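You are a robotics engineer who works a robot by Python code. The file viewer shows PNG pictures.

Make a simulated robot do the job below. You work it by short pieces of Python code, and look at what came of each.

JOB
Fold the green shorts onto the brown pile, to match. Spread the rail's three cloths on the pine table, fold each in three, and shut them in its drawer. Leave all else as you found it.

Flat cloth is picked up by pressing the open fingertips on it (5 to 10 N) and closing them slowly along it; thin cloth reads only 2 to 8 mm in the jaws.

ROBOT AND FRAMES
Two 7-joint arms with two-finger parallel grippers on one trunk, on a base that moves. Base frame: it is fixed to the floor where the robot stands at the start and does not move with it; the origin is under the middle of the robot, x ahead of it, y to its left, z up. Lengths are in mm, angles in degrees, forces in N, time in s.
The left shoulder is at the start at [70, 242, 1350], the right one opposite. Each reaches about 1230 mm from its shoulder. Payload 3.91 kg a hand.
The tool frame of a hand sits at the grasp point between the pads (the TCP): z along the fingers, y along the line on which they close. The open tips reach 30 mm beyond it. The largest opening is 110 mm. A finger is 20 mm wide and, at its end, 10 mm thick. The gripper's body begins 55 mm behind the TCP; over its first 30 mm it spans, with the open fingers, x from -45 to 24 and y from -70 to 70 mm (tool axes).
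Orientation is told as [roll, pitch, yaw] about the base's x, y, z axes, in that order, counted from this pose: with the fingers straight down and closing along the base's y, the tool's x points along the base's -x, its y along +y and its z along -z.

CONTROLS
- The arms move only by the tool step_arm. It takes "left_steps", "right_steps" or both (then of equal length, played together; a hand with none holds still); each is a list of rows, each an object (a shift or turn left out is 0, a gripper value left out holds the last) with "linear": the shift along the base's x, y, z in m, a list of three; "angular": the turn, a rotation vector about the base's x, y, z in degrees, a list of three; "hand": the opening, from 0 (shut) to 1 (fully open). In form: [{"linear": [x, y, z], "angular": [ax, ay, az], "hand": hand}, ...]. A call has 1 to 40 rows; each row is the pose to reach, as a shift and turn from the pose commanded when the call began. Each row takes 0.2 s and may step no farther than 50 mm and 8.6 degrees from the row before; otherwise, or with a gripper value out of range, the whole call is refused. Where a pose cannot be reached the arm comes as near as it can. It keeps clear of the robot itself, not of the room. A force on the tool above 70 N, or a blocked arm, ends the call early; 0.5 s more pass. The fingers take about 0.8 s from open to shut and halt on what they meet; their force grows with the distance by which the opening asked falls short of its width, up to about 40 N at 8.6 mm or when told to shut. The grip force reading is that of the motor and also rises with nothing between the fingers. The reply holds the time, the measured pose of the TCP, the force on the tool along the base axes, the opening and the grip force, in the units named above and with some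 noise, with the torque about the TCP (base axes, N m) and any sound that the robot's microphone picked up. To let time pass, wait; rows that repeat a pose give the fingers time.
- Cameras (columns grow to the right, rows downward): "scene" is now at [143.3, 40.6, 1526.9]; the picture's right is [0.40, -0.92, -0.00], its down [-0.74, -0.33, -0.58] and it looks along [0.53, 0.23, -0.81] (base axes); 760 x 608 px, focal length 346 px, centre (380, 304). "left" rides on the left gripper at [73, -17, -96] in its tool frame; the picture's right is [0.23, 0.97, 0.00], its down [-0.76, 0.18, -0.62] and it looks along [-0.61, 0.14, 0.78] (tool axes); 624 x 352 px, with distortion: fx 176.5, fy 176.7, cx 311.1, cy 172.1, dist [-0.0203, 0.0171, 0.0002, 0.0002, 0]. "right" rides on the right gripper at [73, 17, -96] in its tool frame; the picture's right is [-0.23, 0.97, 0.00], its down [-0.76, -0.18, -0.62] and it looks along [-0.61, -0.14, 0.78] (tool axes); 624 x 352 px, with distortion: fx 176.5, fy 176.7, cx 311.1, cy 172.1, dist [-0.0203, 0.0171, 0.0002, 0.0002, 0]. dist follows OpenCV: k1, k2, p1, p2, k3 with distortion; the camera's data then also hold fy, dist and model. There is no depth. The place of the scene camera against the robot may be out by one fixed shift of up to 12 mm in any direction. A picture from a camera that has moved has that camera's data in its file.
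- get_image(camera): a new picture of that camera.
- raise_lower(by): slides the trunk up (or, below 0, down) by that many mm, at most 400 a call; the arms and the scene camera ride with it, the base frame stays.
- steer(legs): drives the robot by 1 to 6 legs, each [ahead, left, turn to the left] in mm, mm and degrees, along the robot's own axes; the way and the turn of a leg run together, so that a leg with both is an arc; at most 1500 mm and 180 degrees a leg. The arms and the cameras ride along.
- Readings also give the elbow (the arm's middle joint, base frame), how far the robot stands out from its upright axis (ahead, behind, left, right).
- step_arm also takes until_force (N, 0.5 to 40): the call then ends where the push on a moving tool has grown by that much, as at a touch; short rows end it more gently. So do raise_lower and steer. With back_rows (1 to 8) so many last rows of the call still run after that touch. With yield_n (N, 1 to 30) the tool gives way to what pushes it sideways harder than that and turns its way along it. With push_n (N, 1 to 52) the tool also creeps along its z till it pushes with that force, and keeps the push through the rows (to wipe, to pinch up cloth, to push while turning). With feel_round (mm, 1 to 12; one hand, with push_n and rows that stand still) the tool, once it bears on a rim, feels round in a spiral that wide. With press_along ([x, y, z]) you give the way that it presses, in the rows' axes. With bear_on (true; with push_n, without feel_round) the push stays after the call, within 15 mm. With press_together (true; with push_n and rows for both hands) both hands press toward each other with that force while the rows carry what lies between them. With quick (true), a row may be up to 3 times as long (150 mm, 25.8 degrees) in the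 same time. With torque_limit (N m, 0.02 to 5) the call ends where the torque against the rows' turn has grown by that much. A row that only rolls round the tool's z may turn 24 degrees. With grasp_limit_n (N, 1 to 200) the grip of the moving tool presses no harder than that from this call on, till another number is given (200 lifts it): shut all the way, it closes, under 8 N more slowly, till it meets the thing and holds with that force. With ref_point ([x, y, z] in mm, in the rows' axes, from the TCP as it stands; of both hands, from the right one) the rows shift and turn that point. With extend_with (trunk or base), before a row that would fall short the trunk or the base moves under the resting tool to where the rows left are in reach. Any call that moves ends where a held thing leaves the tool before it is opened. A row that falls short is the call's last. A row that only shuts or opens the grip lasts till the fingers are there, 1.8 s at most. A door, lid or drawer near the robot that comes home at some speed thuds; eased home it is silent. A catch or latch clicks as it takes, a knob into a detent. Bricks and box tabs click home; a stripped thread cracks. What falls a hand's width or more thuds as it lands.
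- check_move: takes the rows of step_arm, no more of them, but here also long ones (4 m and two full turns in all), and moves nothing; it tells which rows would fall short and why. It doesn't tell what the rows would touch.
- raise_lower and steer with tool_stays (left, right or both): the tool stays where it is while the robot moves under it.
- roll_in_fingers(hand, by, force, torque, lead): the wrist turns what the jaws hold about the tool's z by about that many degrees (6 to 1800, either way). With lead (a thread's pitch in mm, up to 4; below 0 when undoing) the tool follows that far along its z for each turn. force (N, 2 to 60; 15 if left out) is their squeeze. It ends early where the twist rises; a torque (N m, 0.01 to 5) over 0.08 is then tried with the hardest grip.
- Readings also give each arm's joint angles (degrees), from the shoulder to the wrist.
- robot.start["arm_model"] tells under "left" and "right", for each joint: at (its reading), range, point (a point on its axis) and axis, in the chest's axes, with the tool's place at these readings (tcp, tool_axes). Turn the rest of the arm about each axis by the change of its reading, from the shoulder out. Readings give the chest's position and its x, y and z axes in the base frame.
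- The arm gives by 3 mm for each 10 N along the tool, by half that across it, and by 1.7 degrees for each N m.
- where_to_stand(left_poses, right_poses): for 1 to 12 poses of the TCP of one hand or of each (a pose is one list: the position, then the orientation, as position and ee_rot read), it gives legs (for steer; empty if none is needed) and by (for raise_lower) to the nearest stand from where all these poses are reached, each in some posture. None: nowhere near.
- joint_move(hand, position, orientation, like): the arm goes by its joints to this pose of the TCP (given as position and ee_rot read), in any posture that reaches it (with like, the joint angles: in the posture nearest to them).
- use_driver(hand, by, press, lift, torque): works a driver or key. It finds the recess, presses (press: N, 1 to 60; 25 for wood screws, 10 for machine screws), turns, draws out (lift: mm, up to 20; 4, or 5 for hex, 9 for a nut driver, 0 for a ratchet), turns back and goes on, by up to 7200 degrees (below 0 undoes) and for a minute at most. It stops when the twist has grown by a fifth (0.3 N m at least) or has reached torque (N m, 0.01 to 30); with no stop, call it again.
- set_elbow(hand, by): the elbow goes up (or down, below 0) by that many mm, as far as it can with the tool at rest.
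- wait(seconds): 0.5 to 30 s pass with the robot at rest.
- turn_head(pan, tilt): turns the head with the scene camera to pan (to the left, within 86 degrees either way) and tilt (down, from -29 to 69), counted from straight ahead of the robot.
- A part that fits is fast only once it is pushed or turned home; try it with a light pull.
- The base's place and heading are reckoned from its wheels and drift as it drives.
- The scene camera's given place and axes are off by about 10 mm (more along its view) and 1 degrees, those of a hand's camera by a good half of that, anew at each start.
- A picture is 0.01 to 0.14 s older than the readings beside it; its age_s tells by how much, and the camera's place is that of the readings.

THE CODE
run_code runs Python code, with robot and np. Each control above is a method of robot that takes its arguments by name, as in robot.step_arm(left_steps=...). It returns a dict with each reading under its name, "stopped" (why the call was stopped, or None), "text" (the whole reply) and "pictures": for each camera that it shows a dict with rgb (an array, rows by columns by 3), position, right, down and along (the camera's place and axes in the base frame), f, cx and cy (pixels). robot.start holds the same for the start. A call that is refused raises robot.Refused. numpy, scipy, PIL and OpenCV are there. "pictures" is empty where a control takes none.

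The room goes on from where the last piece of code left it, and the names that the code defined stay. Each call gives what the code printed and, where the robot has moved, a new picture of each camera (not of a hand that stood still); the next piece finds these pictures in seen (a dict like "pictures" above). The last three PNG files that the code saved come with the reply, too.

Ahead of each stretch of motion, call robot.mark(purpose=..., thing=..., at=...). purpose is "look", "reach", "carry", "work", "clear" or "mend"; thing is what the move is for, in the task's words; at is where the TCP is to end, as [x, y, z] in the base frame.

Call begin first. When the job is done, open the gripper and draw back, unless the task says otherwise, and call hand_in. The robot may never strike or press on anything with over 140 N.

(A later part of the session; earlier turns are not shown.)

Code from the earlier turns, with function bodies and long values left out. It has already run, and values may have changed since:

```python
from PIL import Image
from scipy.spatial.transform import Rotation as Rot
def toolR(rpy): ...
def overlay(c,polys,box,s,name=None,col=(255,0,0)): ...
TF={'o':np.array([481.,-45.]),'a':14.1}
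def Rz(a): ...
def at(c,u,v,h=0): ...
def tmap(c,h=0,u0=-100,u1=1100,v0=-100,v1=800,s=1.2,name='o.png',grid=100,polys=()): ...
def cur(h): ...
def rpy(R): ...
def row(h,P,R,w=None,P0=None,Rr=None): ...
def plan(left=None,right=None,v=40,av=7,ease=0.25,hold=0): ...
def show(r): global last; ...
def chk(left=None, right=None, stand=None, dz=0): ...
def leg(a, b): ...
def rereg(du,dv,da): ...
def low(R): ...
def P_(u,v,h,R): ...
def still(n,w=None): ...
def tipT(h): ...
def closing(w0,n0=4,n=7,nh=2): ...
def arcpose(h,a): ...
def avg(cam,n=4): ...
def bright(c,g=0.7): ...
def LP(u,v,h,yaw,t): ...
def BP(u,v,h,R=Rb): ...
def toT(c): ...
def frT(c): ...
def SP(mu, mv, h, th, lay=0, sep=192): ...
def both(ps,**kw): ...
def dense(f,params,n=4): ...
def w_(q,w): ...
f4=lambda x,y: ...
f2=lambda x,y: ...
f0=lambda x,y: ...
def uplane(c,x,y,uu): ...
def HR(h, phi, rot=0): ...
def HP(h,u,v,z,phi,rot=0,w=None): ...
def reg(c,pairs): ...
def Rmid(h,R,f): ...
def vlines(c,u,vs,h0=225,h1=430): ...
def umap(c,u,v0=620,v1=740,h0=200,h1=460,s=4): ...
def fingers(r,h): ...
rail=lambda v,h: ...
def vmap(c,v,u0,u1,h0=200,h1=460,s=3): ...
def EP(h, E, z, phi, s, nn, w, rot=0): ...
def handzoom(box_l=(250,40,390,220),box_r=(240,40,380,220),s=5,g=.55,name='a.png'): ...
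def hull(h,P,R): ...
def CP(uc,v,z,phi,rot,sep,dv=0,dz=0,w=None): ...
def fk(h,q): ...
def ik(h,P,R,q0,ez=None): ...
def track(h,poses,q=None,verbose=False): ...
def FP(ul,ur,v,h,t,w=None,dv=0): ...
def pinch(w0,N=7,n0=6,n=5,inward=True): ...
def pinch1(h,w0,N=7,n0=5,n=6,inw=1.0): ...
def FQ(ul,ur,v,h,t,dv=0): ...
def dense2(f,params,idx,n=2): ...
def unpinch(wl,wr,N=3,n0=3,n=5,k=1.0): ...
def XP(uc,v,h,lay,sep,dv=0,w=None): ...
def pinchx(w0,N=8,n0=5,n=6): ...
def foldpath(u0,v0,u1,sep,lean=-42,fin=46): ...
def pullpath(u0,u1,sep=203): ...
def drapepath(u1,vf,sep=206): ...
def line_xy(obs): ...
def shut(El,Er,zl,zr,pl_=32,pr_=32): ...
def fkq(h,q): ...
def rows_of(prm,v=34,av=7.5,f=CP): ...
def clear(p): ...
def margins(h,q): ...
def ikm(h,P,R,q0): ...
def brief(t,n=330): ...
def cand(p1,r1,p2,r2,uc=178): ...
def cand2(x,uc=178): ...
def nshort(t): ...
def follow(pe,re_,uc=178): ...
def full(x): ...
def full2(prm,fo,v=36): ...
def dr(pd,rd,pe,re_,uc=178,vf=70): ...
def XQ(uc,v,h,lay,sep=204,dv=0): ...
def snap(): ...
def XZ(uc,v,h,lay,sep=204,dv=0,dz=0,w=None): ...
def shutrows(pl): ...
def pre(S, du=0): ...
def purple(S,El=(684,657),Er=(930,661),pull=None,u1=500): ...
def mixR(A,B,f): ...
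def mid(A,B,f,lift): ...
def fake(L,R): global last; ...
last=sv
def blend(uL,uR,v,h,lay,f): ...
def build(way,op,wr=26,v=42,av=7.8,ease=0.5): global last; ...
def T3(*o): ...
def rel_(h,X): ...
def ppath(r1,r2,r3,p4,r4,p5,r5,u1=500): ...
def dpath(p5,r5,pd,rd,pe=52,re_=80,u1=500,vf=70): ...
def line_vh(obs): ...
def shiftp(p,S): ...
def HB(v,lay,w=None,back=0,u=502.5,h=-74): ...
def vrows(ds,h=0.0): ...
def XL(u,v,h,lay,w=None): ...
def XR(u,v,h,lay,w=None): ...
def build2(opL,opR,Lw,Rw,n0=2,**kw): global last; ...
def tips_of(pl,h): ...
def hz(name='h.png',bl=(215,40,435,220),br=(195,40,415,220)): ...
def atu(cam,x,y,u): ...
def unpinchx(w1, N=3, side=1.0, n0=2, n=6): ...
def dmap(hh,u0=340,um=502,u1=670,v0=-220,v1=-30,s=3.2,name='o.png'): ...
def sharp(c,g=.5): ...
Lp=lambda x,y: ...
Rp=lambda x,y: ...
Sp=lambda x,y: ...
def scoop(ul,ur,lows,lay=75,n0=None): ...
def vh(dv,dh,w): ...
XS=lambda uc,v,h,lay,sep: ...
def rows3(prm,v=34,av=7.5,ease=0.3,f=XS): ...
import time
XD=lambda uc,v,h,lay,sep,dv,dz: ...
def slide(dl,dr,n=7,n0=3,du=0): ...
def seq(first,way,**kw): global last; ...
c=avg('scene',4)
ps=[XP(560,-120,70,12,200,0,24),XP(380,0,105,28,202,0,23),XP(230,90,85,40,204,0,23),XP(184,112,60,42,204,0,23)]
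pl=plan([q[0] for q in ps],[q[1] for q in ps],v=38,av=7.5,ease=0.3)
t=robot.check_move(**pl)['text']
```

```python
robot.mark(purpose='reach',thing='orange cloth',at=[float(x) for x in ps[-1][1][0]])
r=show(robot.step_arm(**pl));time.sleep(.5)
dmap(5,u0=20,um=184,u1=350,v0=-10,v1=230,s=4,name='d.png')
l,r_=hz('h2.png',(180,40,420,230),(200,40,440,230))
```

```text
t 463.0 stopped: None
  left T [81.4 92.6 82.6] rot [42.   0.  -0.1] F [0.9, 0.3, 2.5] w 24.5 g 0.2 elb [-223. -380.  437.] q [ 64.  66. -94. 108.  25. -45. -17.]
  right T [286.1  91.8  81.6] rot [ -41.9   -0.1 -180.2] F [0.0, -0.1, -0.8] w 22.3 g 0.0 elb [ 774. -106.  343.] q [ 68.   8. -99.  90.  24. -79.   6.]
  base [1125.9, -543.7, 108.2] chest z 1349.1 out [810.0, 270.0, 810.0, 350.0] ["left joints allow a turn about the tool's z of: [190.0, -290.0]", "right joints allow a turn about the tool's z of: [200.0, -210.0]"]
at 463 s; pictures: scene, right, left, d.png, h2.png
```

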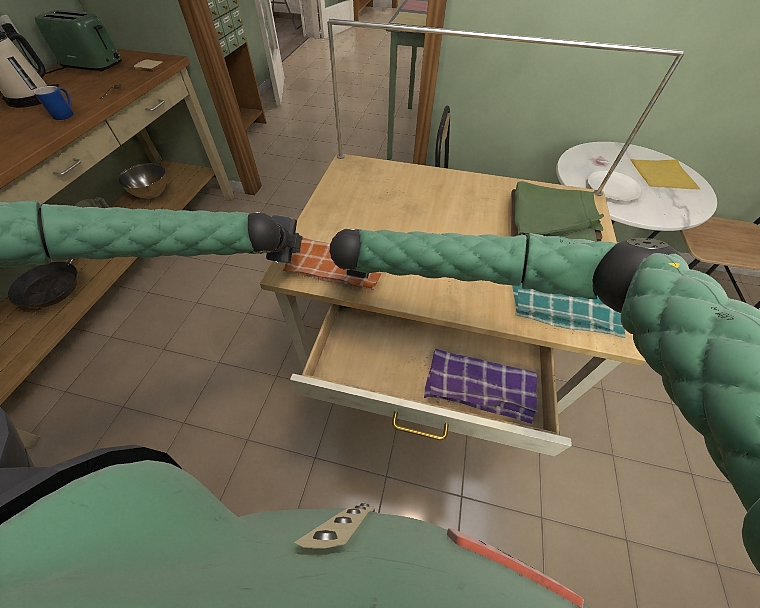

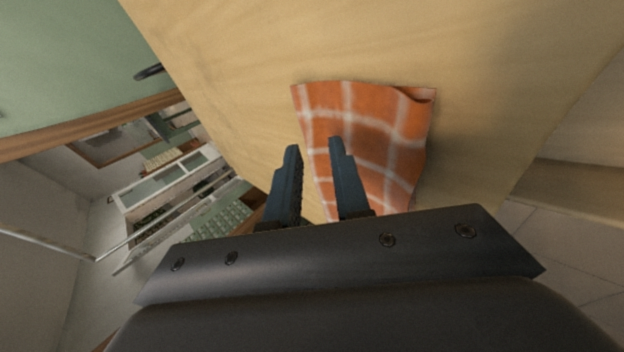

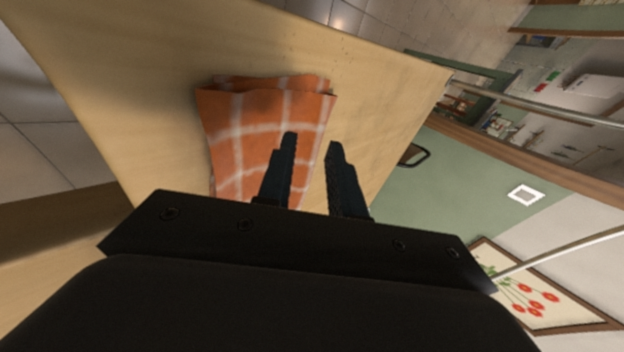

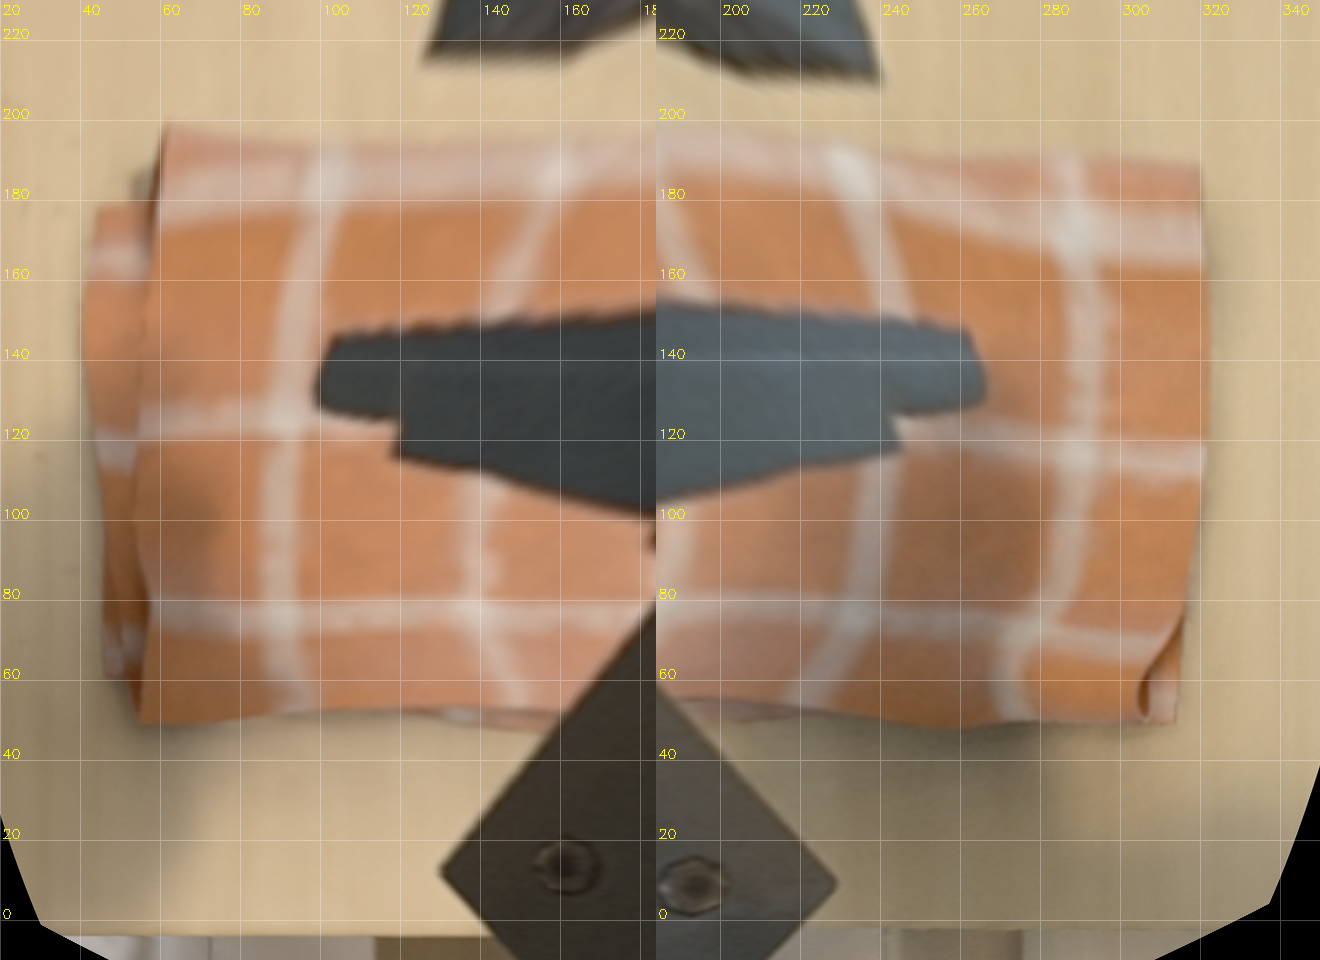

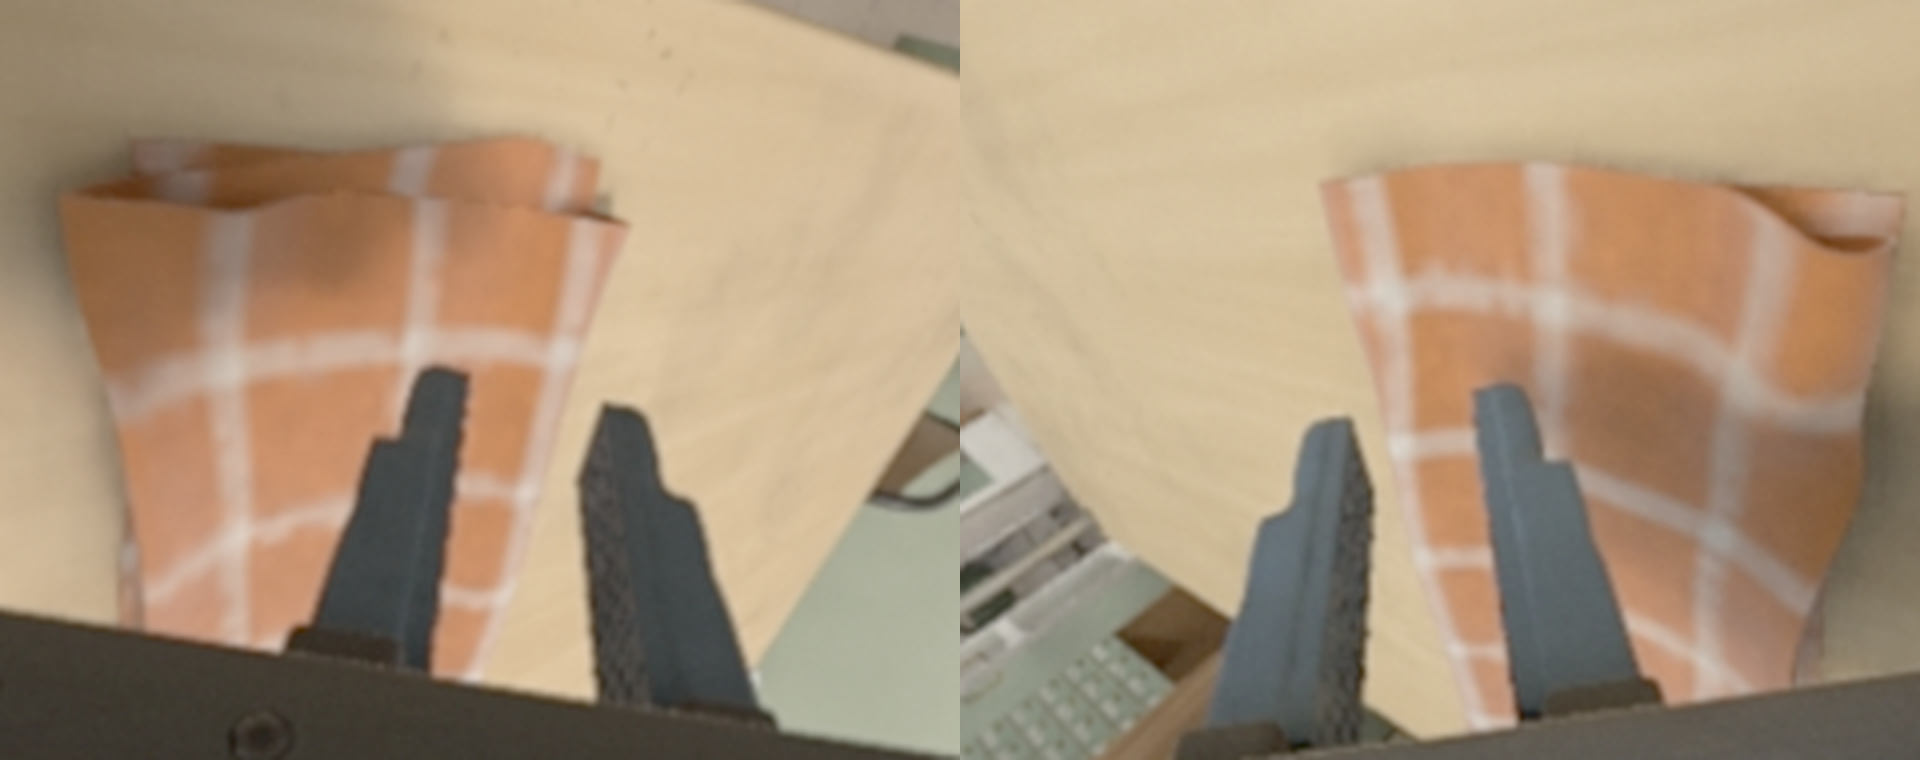

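```python
ps=[XZ(185,114,24,42,196,0,0,23)]
robot.mark(purpose='reach',thing='orange cloth',at=[float(x) for x in ps[-1][1][0]])
r=both(ps,v=20)
robot.mark(purpose='work',thing='orange cloth',at=[float(x) for x in ps[-1][1][0]+Rz(TF['a'])@np.array([0,-74,0])])
r=show(robot.step_arm(**slide(-77,-74,n=8),push_n=6,press_along=[0,0,-1]))
time.sleep(.5)
l,r_=hz('h2.png',(200,40,440,230),(190,40,430,230))
Image.fromarray(np.hstack([tmap(bright(l,.6),3,20,184,-60,130,4,None,10),tmap(bright(r_,.6),3,184,350,-60,130,4,None,10)])).save('d.png')
```

```text
t 464.1 stopped: None
  left T [87.6 93.  45.6] rot [42.  -0.1  0.3] F [1.4, 0.6, 2.6] w 24.5 g 0.1 elb [-213. -372.  417.] q [ 61.  63. -94. 106.  21. -44. -14.]
  right T [282.8  93.9  45.9] rot [ -42.3   -0.1 -179.8] F [0.0, -0.5, -1.5] w 22.3 g 0.0 elb [ 765. -113.  328.] q [  66.    7. -101.   87.   22.  -77.    6.]
  base [1125.9, -543.7, 108.2] chest z 1350.2 out [810.0, 270.0, 800.0, 340.0] ["left joints allow a turn about the tool's z of: [190.0, -290.0]", "right joints allow a turn about the tool's z of: [200.0, -210.0]"]
t 466.7 stopped: None
  left T [86.6 16.1 43.4] rot [42.1  0.   0.3] F [0.9, 1.2, 4.9] w 24.5 g 0.0 elb [-236. -419.  422.] q [ 56.  69. -93. 114.  15. -46.  -9.]
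  right T [283.   20.5  42.6] rot [ -42.3    0.2 -179.8] F [-1.0, 1.8, 5.5] w 21.6 g 0.0 elb [ 774. -124.  307.] q [  64.    8. -102.   95.   19.  -83.   10.]
  base [1125.9, -543.7, 108.2] chest z 1350.2 out [730.0, 270.0, 820.0, 350.0] ["left joints allow a turn about the tool's z of: [190.0, -290.0]", "right joints allow a turn about the tool's z of: [190.0, -220.0]"]
at 467 s; pictures: scene, right, left, h2.png, d.png
```

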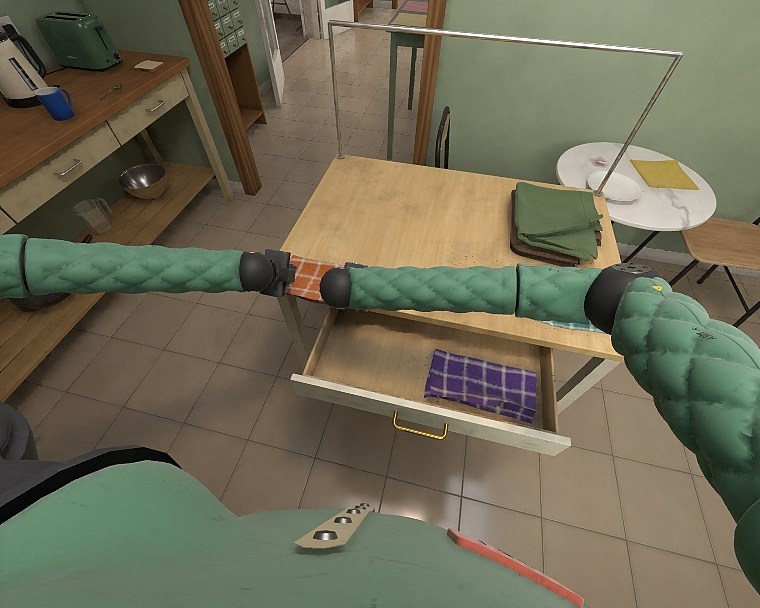

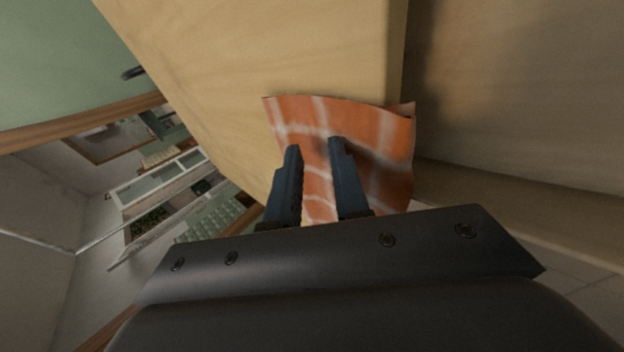

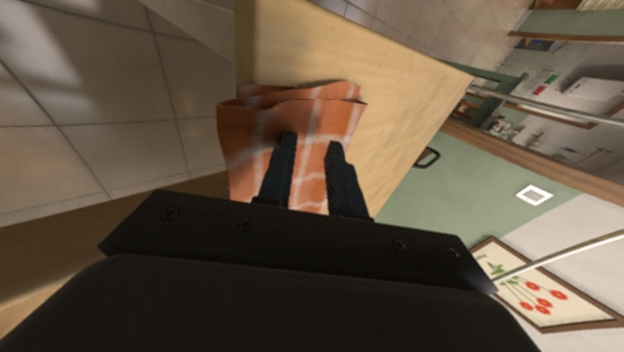

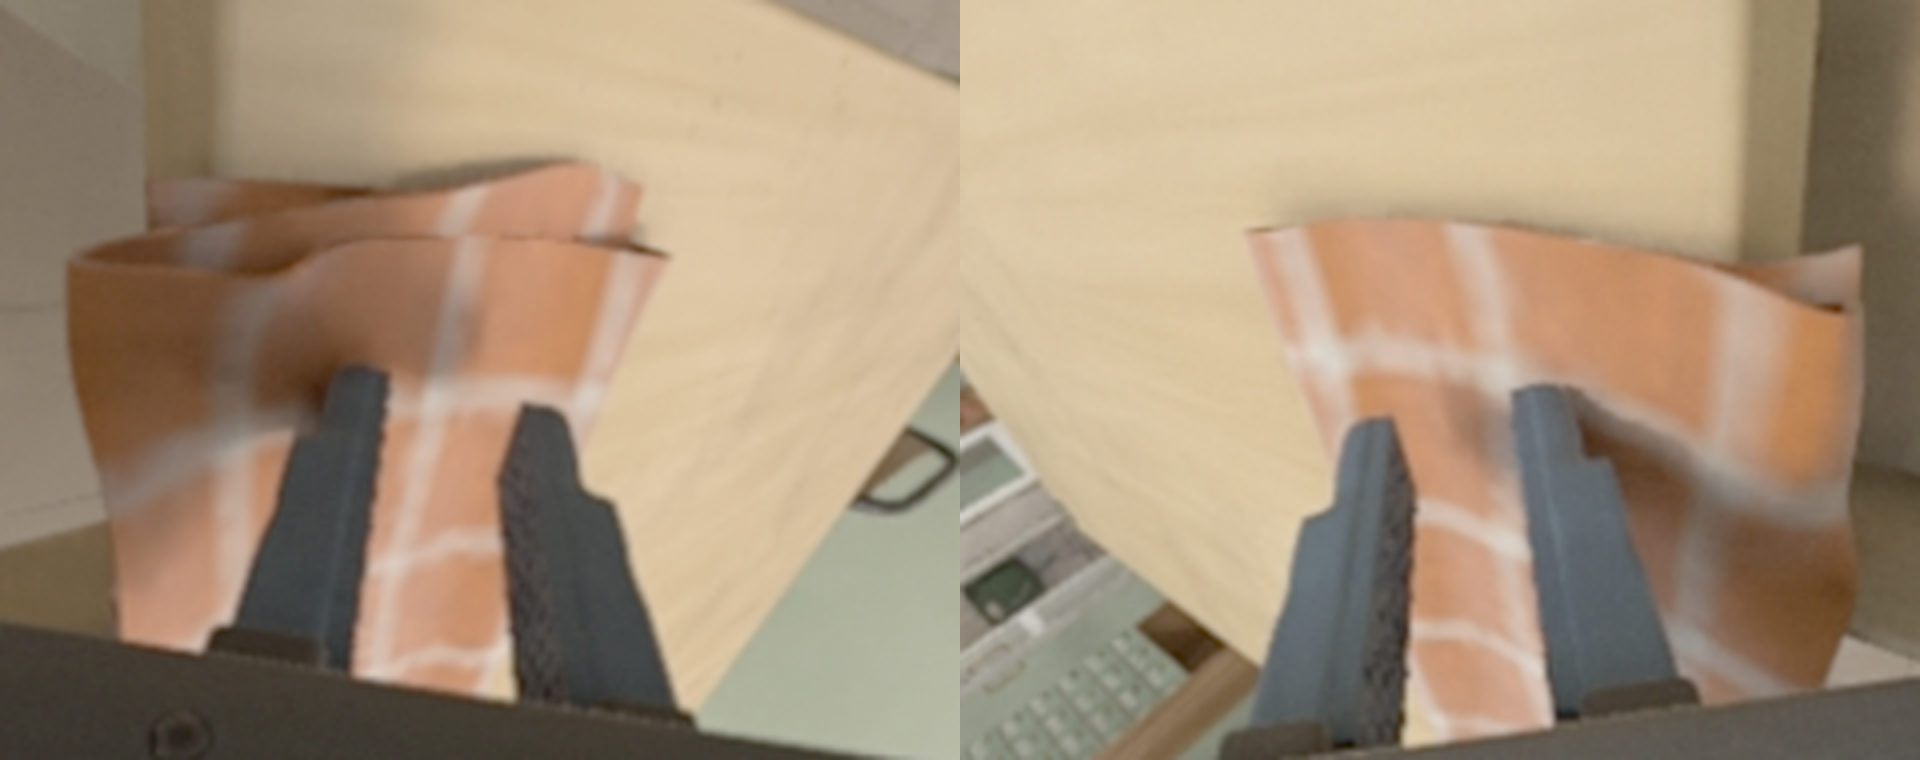

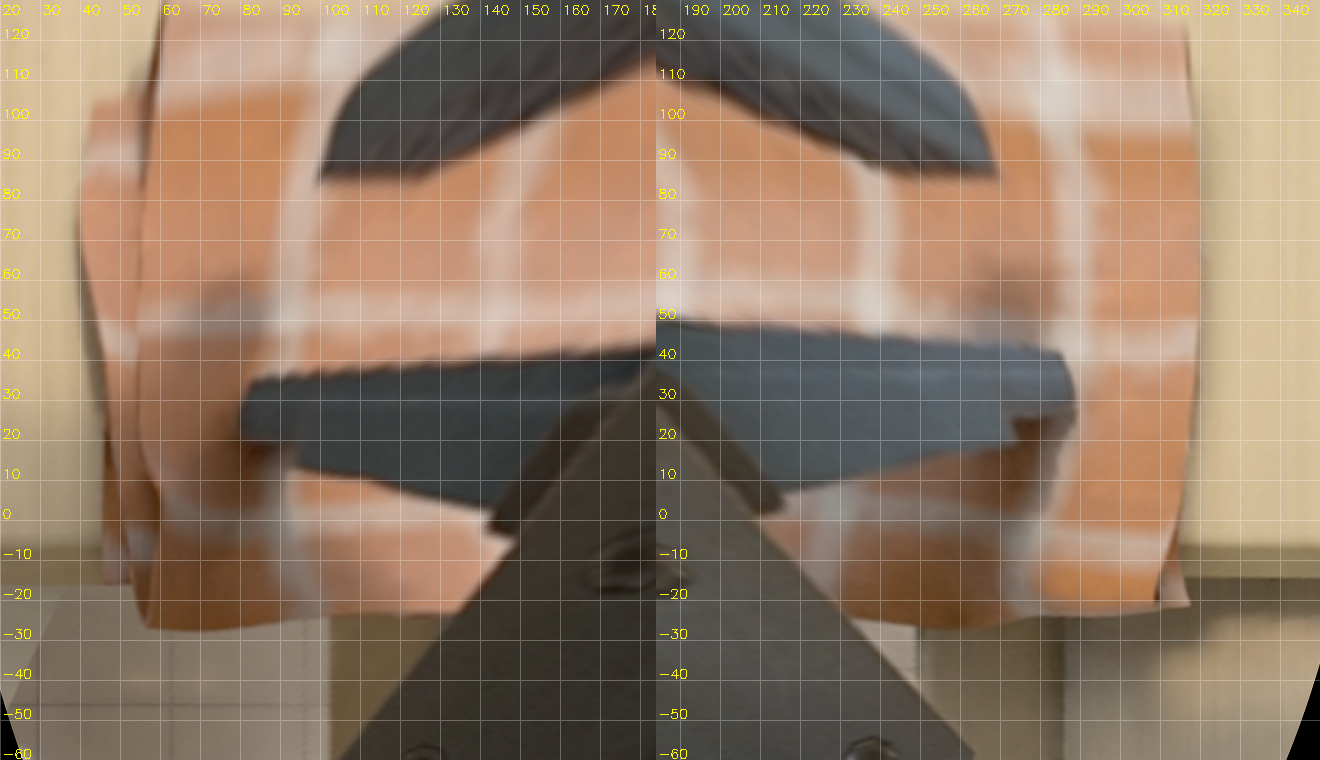

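```python
ps=[XZ(186,37,50,48,194,-1,0,30),XZ(187,-20,64,60,192,0,0,44),XZ(188,-55,38,70,190,0,0,56),XZ(188,-48,7,74,190,0,0,56)]
pl=plan([q[0] for q in ps],[q[1] for q in ps],v=30,av=7.5,ease=0.25)
print(len(pl['left_steps']),tips_of(pl,'left'));t=robot.check_move(**pl)['text'];print(brief(t,600))
if 'every row' in t:
    robot.mark(purpose='reach',thing='orange cloth',at=[float(x) for x in ps[-1][1][0]])
    r=show(robot.step_arm(**pl));time.sleep(.5)
    l,r_=hz('h2.png',(240,60,400,220),(230,60,390,220))
    Image.fromarray(np.hstack([overlay(bright(l,.55),[],(250,60,390,220),7),overlay(bright(r_,.55),[],(240,60,380,220),7)])).save('h2.png')
    c=avg('scene',3);Image.fromarray(bright(c,.7)['rgb'][245:325,255:395]).resize((1680,960),Image.BICUBIC).save('s.png')
```

```text
7 [[88.0, 36.0, 44.0], [90.0, 30.0, 55.0], [91.0, -0.0, 61.0], [92.0, -30.0, 62.0], [93.0, -53.0, 44.0], [93.0, -54.0, 26.0], [93.0, -48.0, 7.0]]
every row is in reach
t 468.8 stopped: None
  left T [ 94.2 -77.5  14.1] rot [73.9  0.2  0.1] F [2.3, 1.0, 5.2] w 56.5 g 0.0 elb [-240. -481.  372.] q [ 36.  70. -90. 117. -48. -58.  30.]
  right T [283.6 -77.8  12.6] rot [ -73.7   -0.3 -179.8] F [0.0, -0.3, -1.4] w 57.2 g 0.1 elb [ 731. -144.  269.] q [  60.    3. -118.   98.  -14. -101.   26.]
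  base [1125.9, -543.8, 108.2] chest z 1349.0 out [640.0, 270.0, 830.0, 320.0] ["left joints allow a turn about the tool's z of: [210.0, -150.0]", "right joints allow a turn about the tool's z of: [190.0, -230.0]"]
at 469 s; pictures: scene, right, left, h2.png, s.png
```

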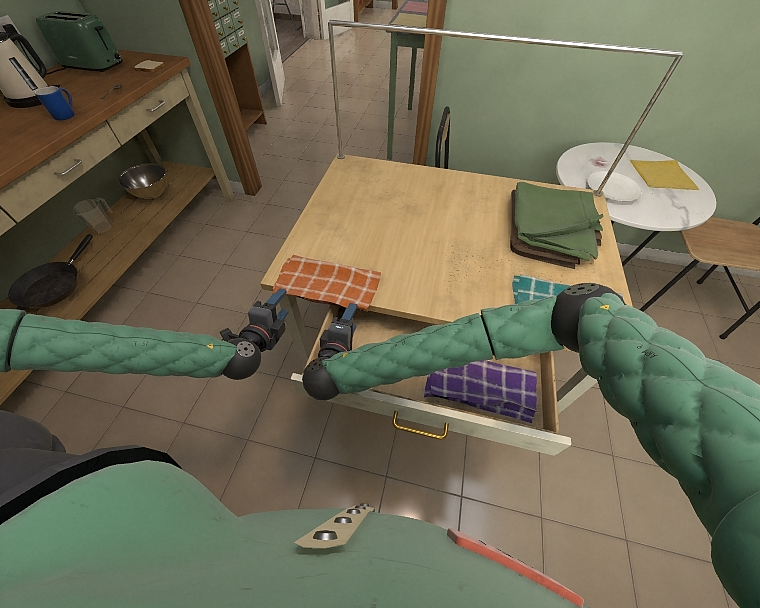

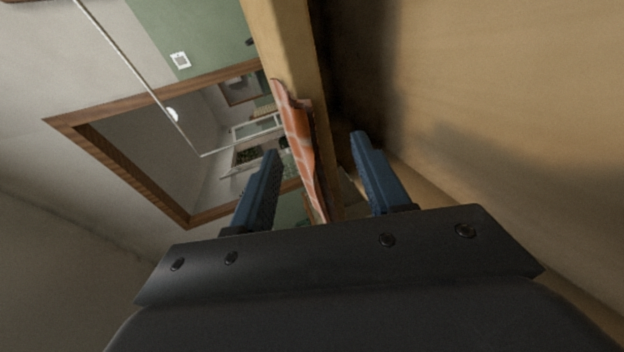

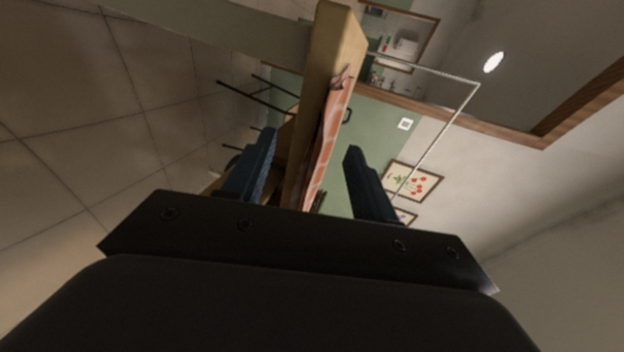

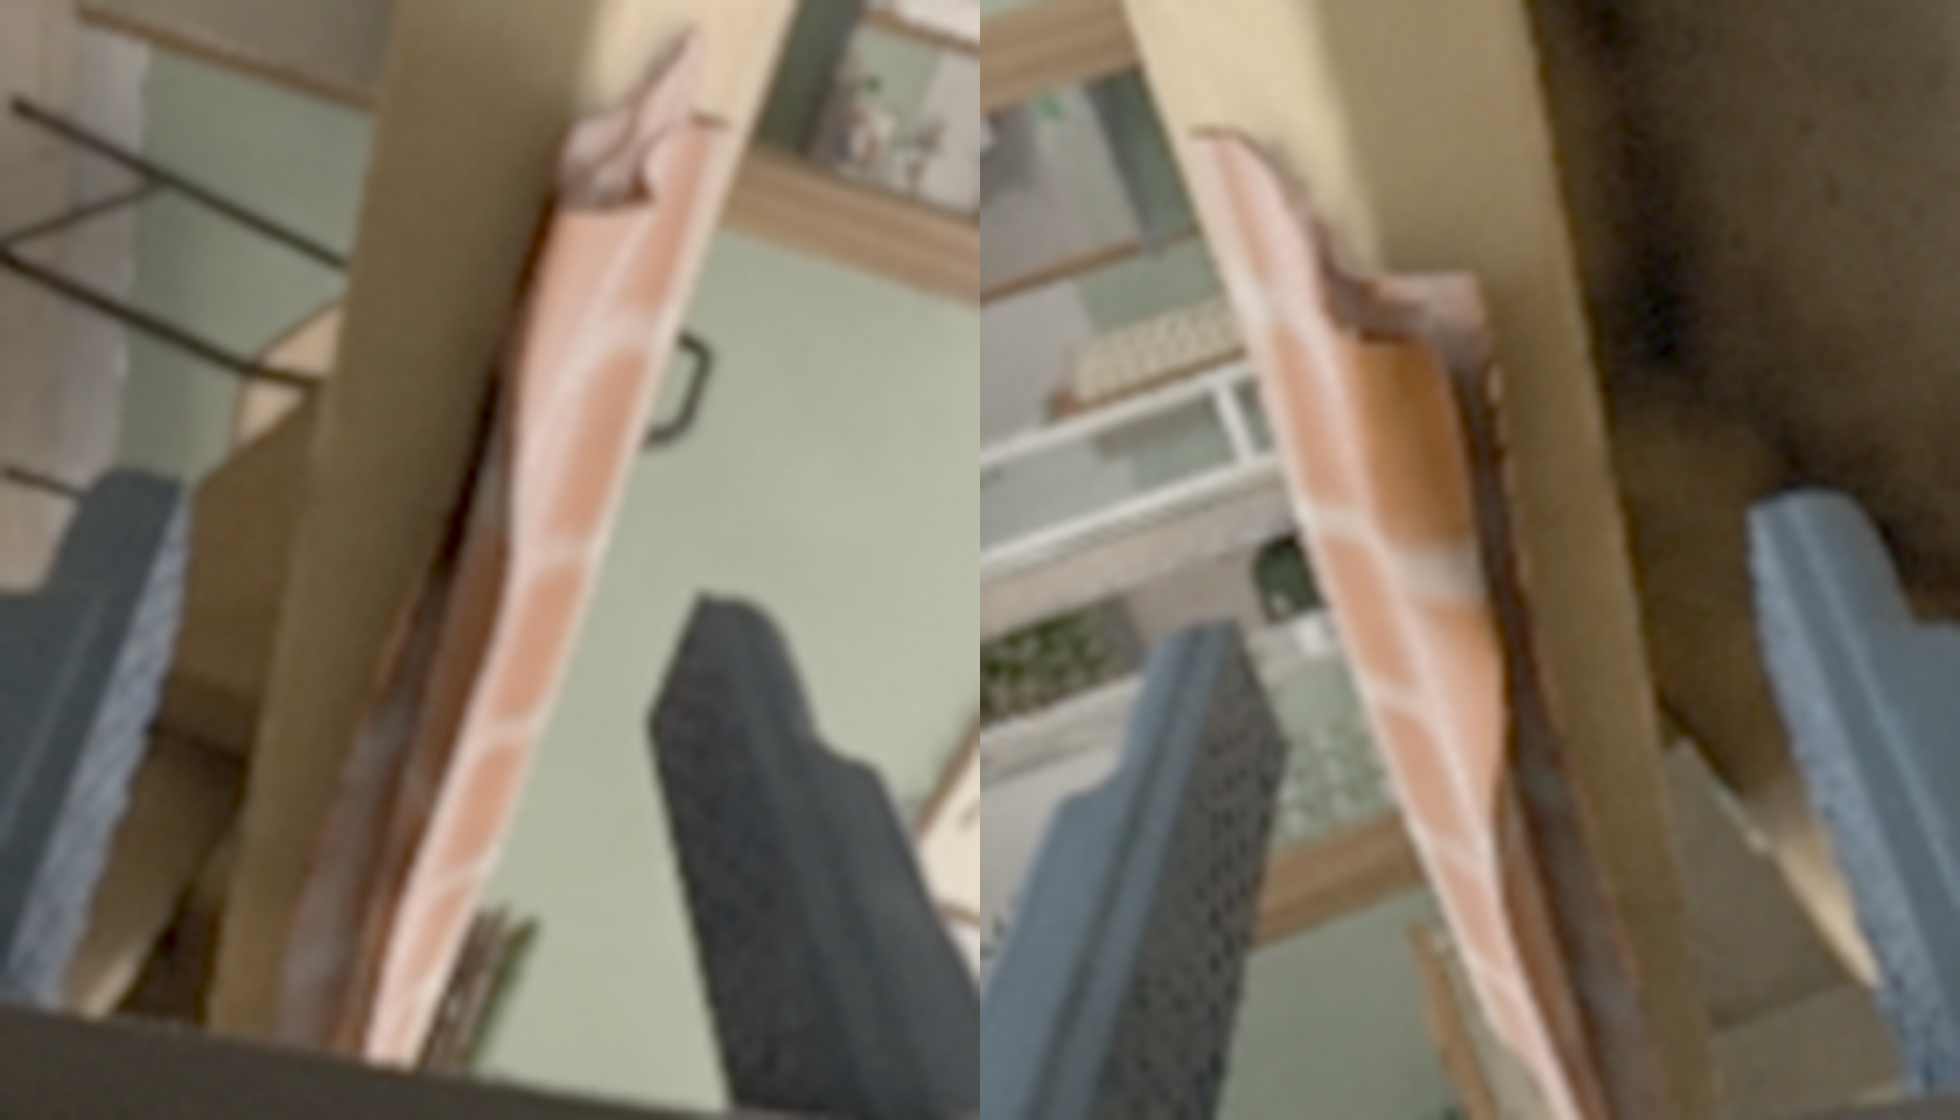

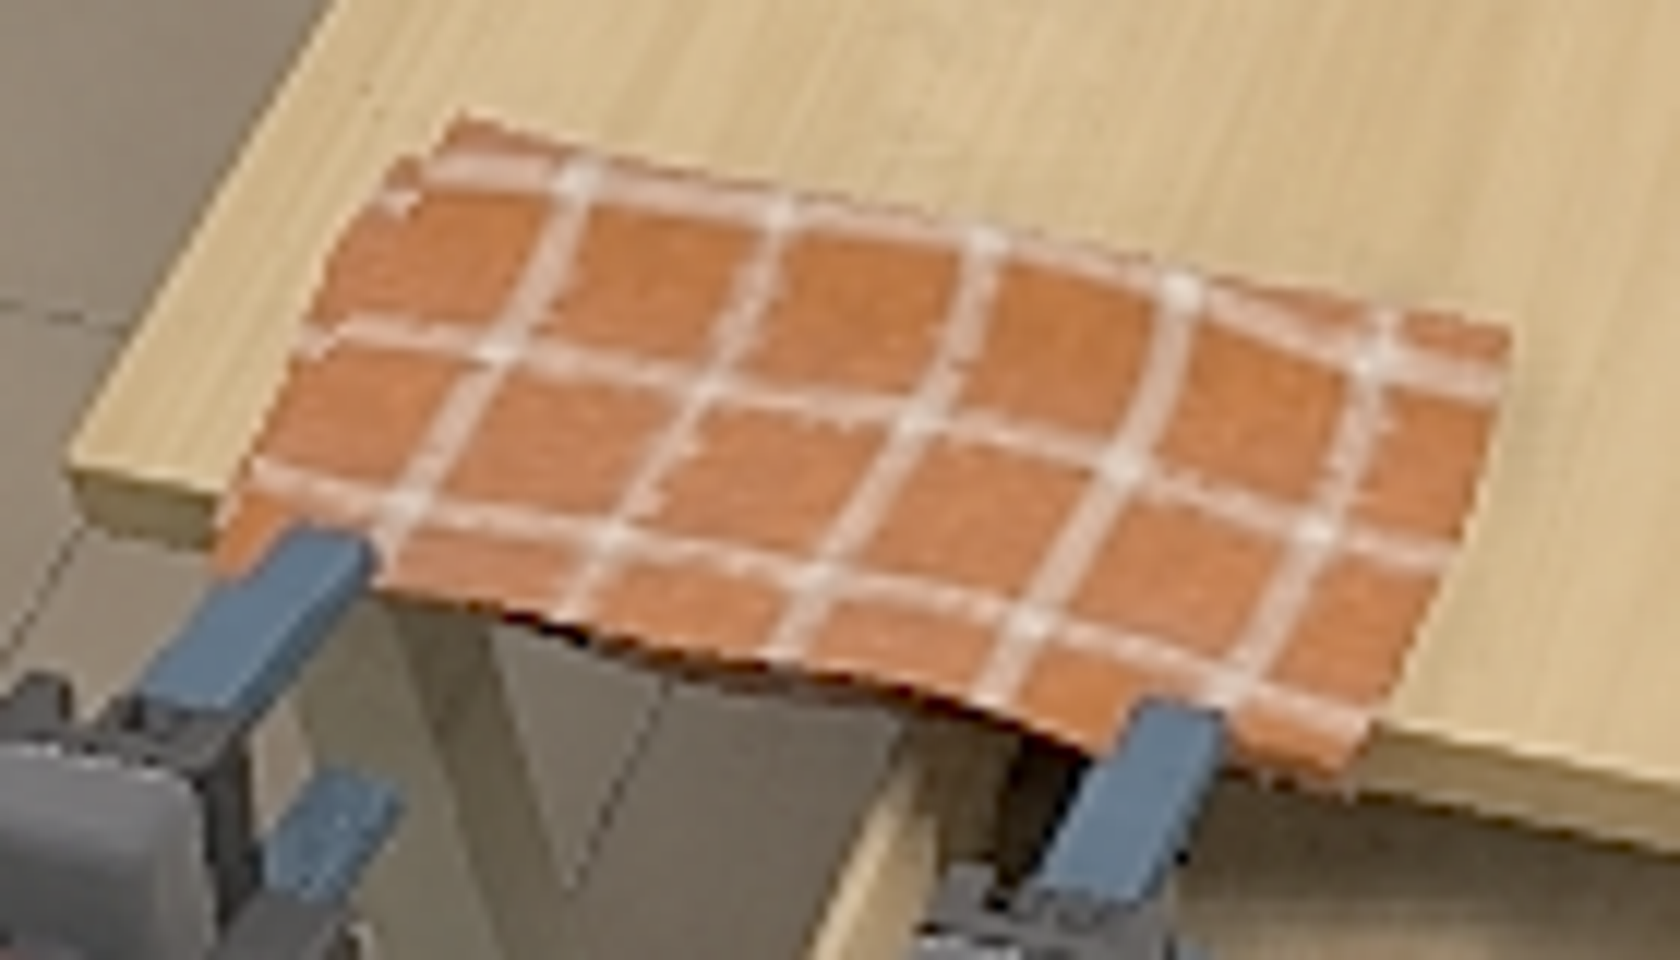

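```python
LOWS3=[(-32,-21,56),(-16,-21,55),(-9.5,-19,50),(-9.5,-12,41),(-11,-5,30),(-11,-0.5,21),(-9.7,2,13),(-9.5,4,0),(-9.5,4,0)]
L,R=scoop(97,282,LOWS3)
pl={'left_steps':[row('left',*q) for q in L],'right_steps':[row('right',*q) for q in R]}
t=robot.check_move(**pl)['text'];print(brief(t,600))
if 'every row' in t:
    robot.mark(purpose='reach',thing='orange cloth',at=[float(x) for x in R[-1][0]])
    r=show(robot.step_arm(**pl));time.sleep(.5);print(tipT('left'),tipT('right'))
    l=avg('left',3);r_=avg('right',3)
    Image.fromarray(np.hstack([overlay(bright(l,.55),[],(260,60,380,180),8),overlay(bright(r_,.55),[],(250,60,370,180),8)])).save('h2.png')
    c=avg('scene',3);Image.fromarray(bright(c,.7)['rgb'][245:325,255:395]).resize((1680,960),Image.BICUBIC).save('s.png')
```

```text
every row is in reach
t 471.1 stopped: None
  left T [ 97.1 -36.6  14.5] rot [75.4  0.2  0.1] F [1.8, 1.9, 9.3] w 2.9 g 40.0 elb [-231. -464.  359.] q [ 37.  67. -88. 113. -47. -56.  30.]
  right T [281.6 -37.4  13. ] rot [ -75.5    0.1 -180.3] F [-0.3, 0.2, 1.2] w 4.0 g 7.0 elb [ 729. -139.  277.] q [  61.    3. -117.   94.  -14.  -98.   26.]
  base [1125.9, -543.7, 108.2] chest z 1349.1 out [670.0, 270.0, 820.0, 320.0] ["left joints allow a turn about the tool's z of: [220.0, -150.0]", "right joints allow a turn about the tool's z of: [190.0, -230.0]"]
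[97.  -7.5  6.9] [281.8  -8.3   5.5]
at 471 s; pictures: scene, right, left, h2.png, s.png
```

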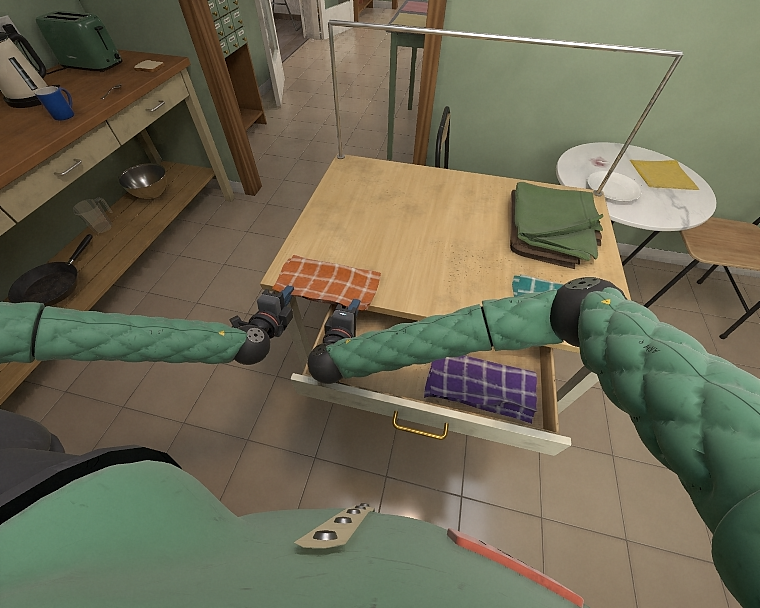

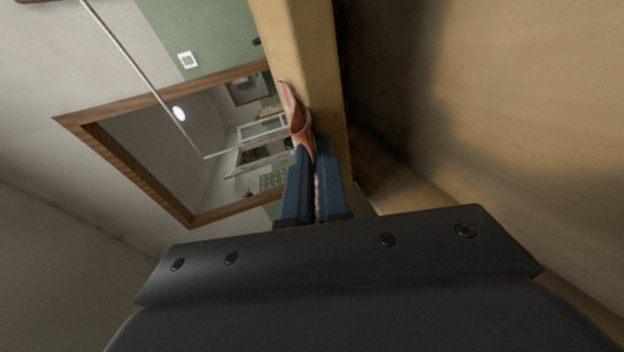

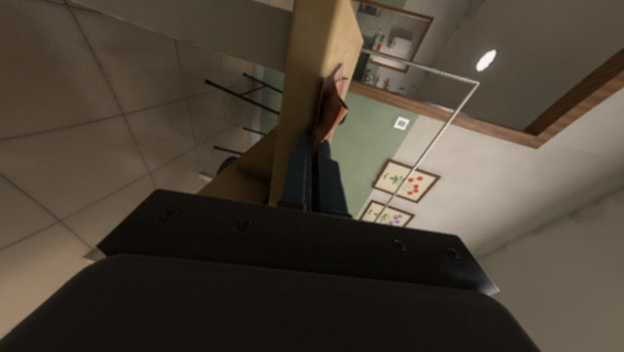

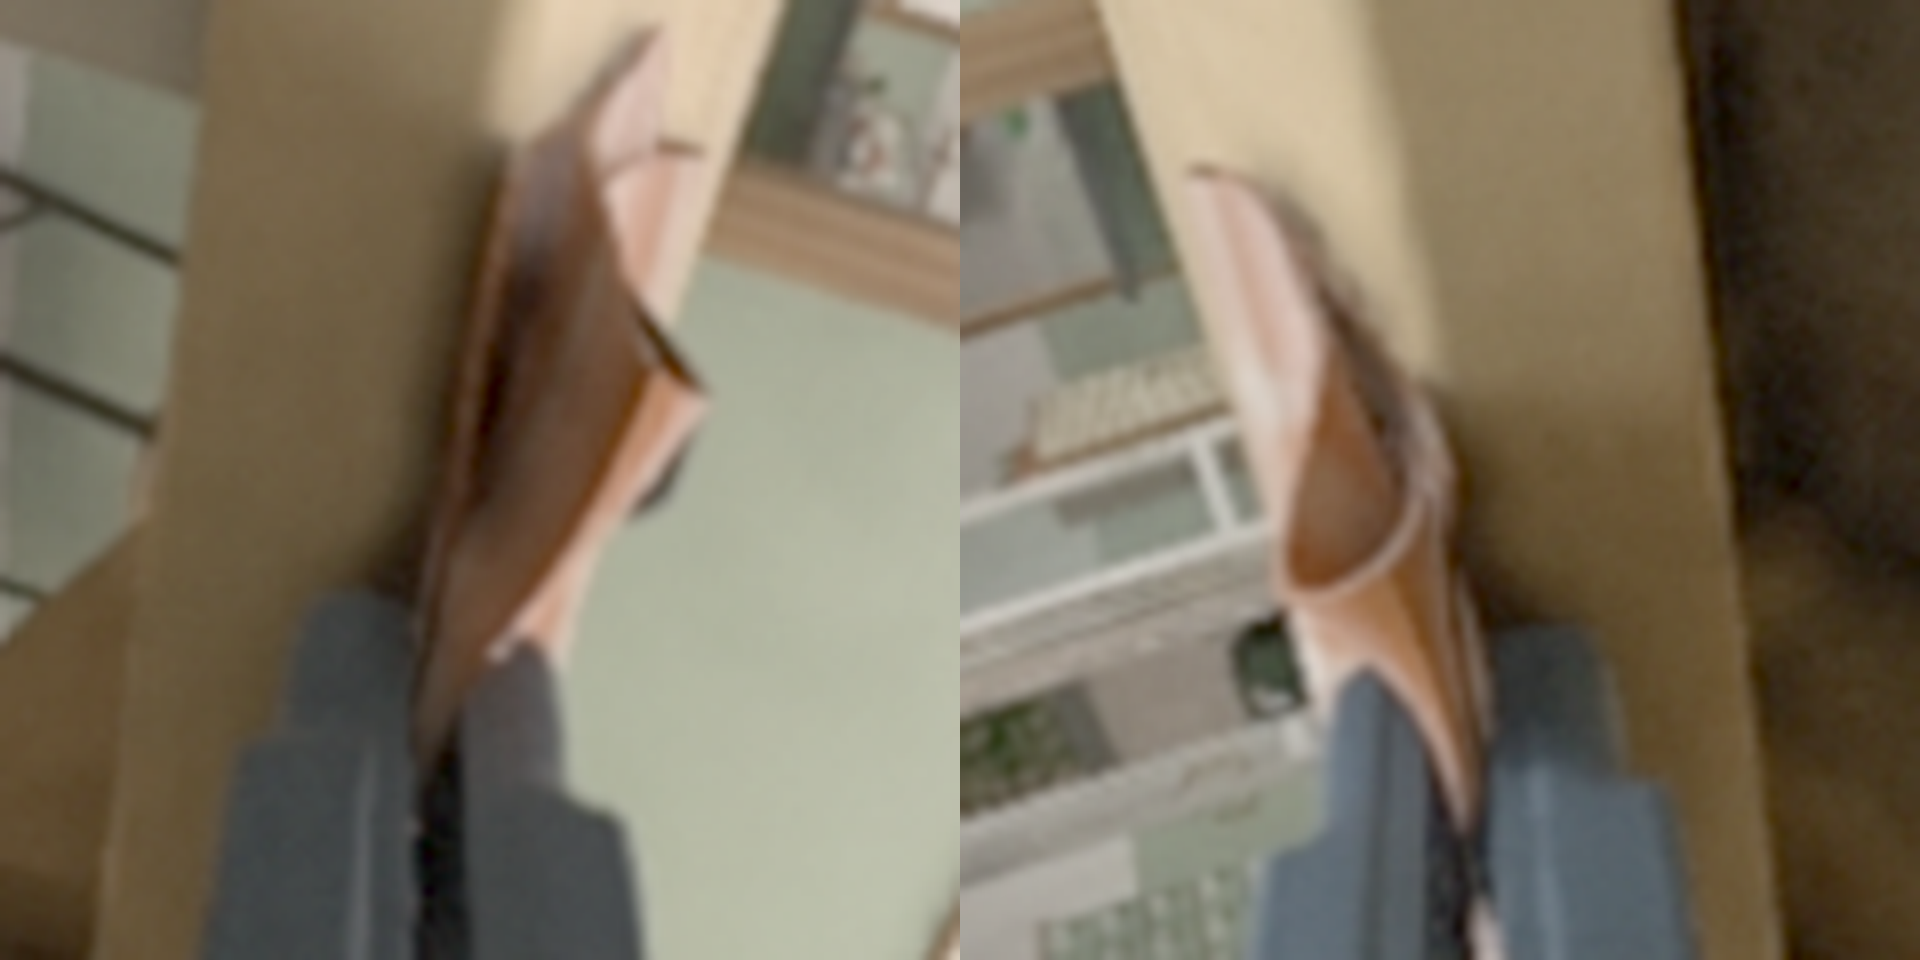

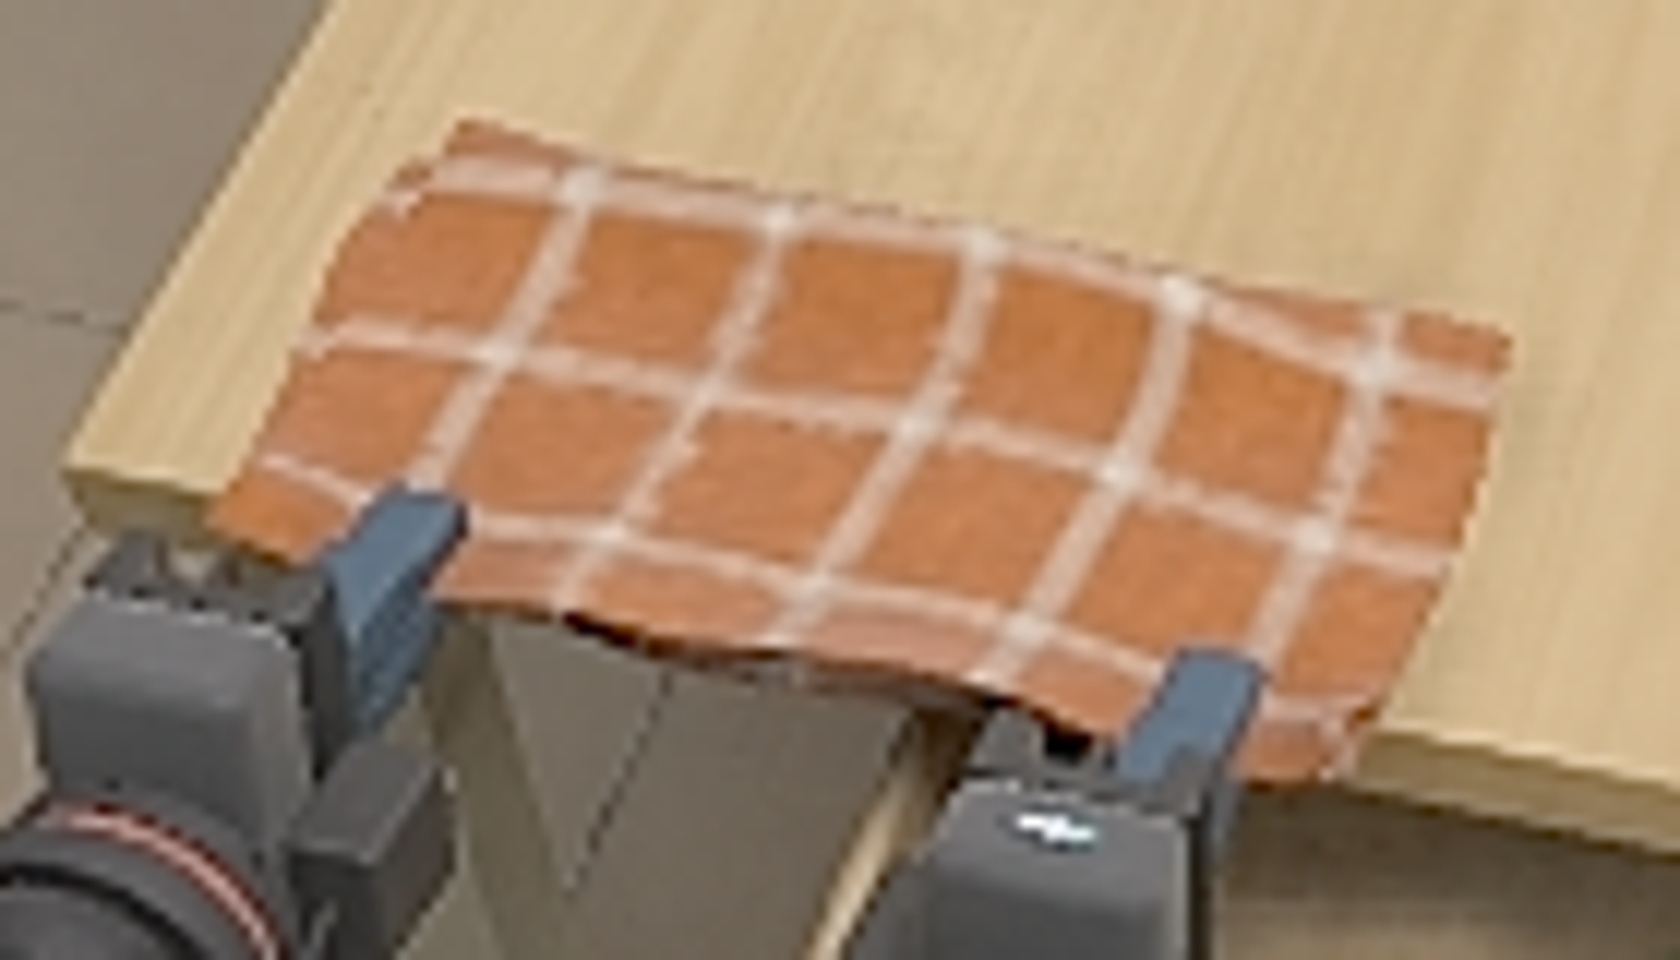

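```python
prm=[(189.4,-8,6.2,75.4,185),(189.4,-11,24,73,185),(190,-7,66,65,185)]
pl,ps=rows3(prm,v=22,av=6);shutrows(pl)
t=robot.check_move(**pl)['text'];print(brief(t,600))
if 'every row' in t:
    robot.mark(purpose='carry',thing='orange cloth',at=[float(x) for x in ps[-1][1][0]])
    r=show(robot.step_arm(**pl));time.sleep(.5)
    l,r_=hz('h2.png',(200,20,440,210),(190,20,430,210))
```

```text
every row is in reach
t 472.5 stopped: None
  left T [ 96.9 -35.   76.6] rot [64.9 -0.4 -0.3] F [2.2, 0.7, 4.3] w 2.9 g 40.1 elb [-250. -473.  410.] q [ 43.  72. -88. 121. -26. -51.  16.]
  right T [282.2 -34.9  78.5] rot [ -64.6   -0.1 -179.8] F [-0.4, 0.2, -1.2] w 4.0 g 6.4 elb [ 756. -119.  312.] q [  65.    6. -110.  102.   -2.  -97.   20.]
  base [1125.9, -543.7, 108.2] chest z 1349.2 out [680.0, 270.0, 840.0, 340.0] ["left joints allow a turn about the tool's z of: [210.0, -290.0]", "right joints allow a turn about the tool's z of: [210.0, -230.0]"]
at 473 s; pictures: scene, right, left, h2.png
```

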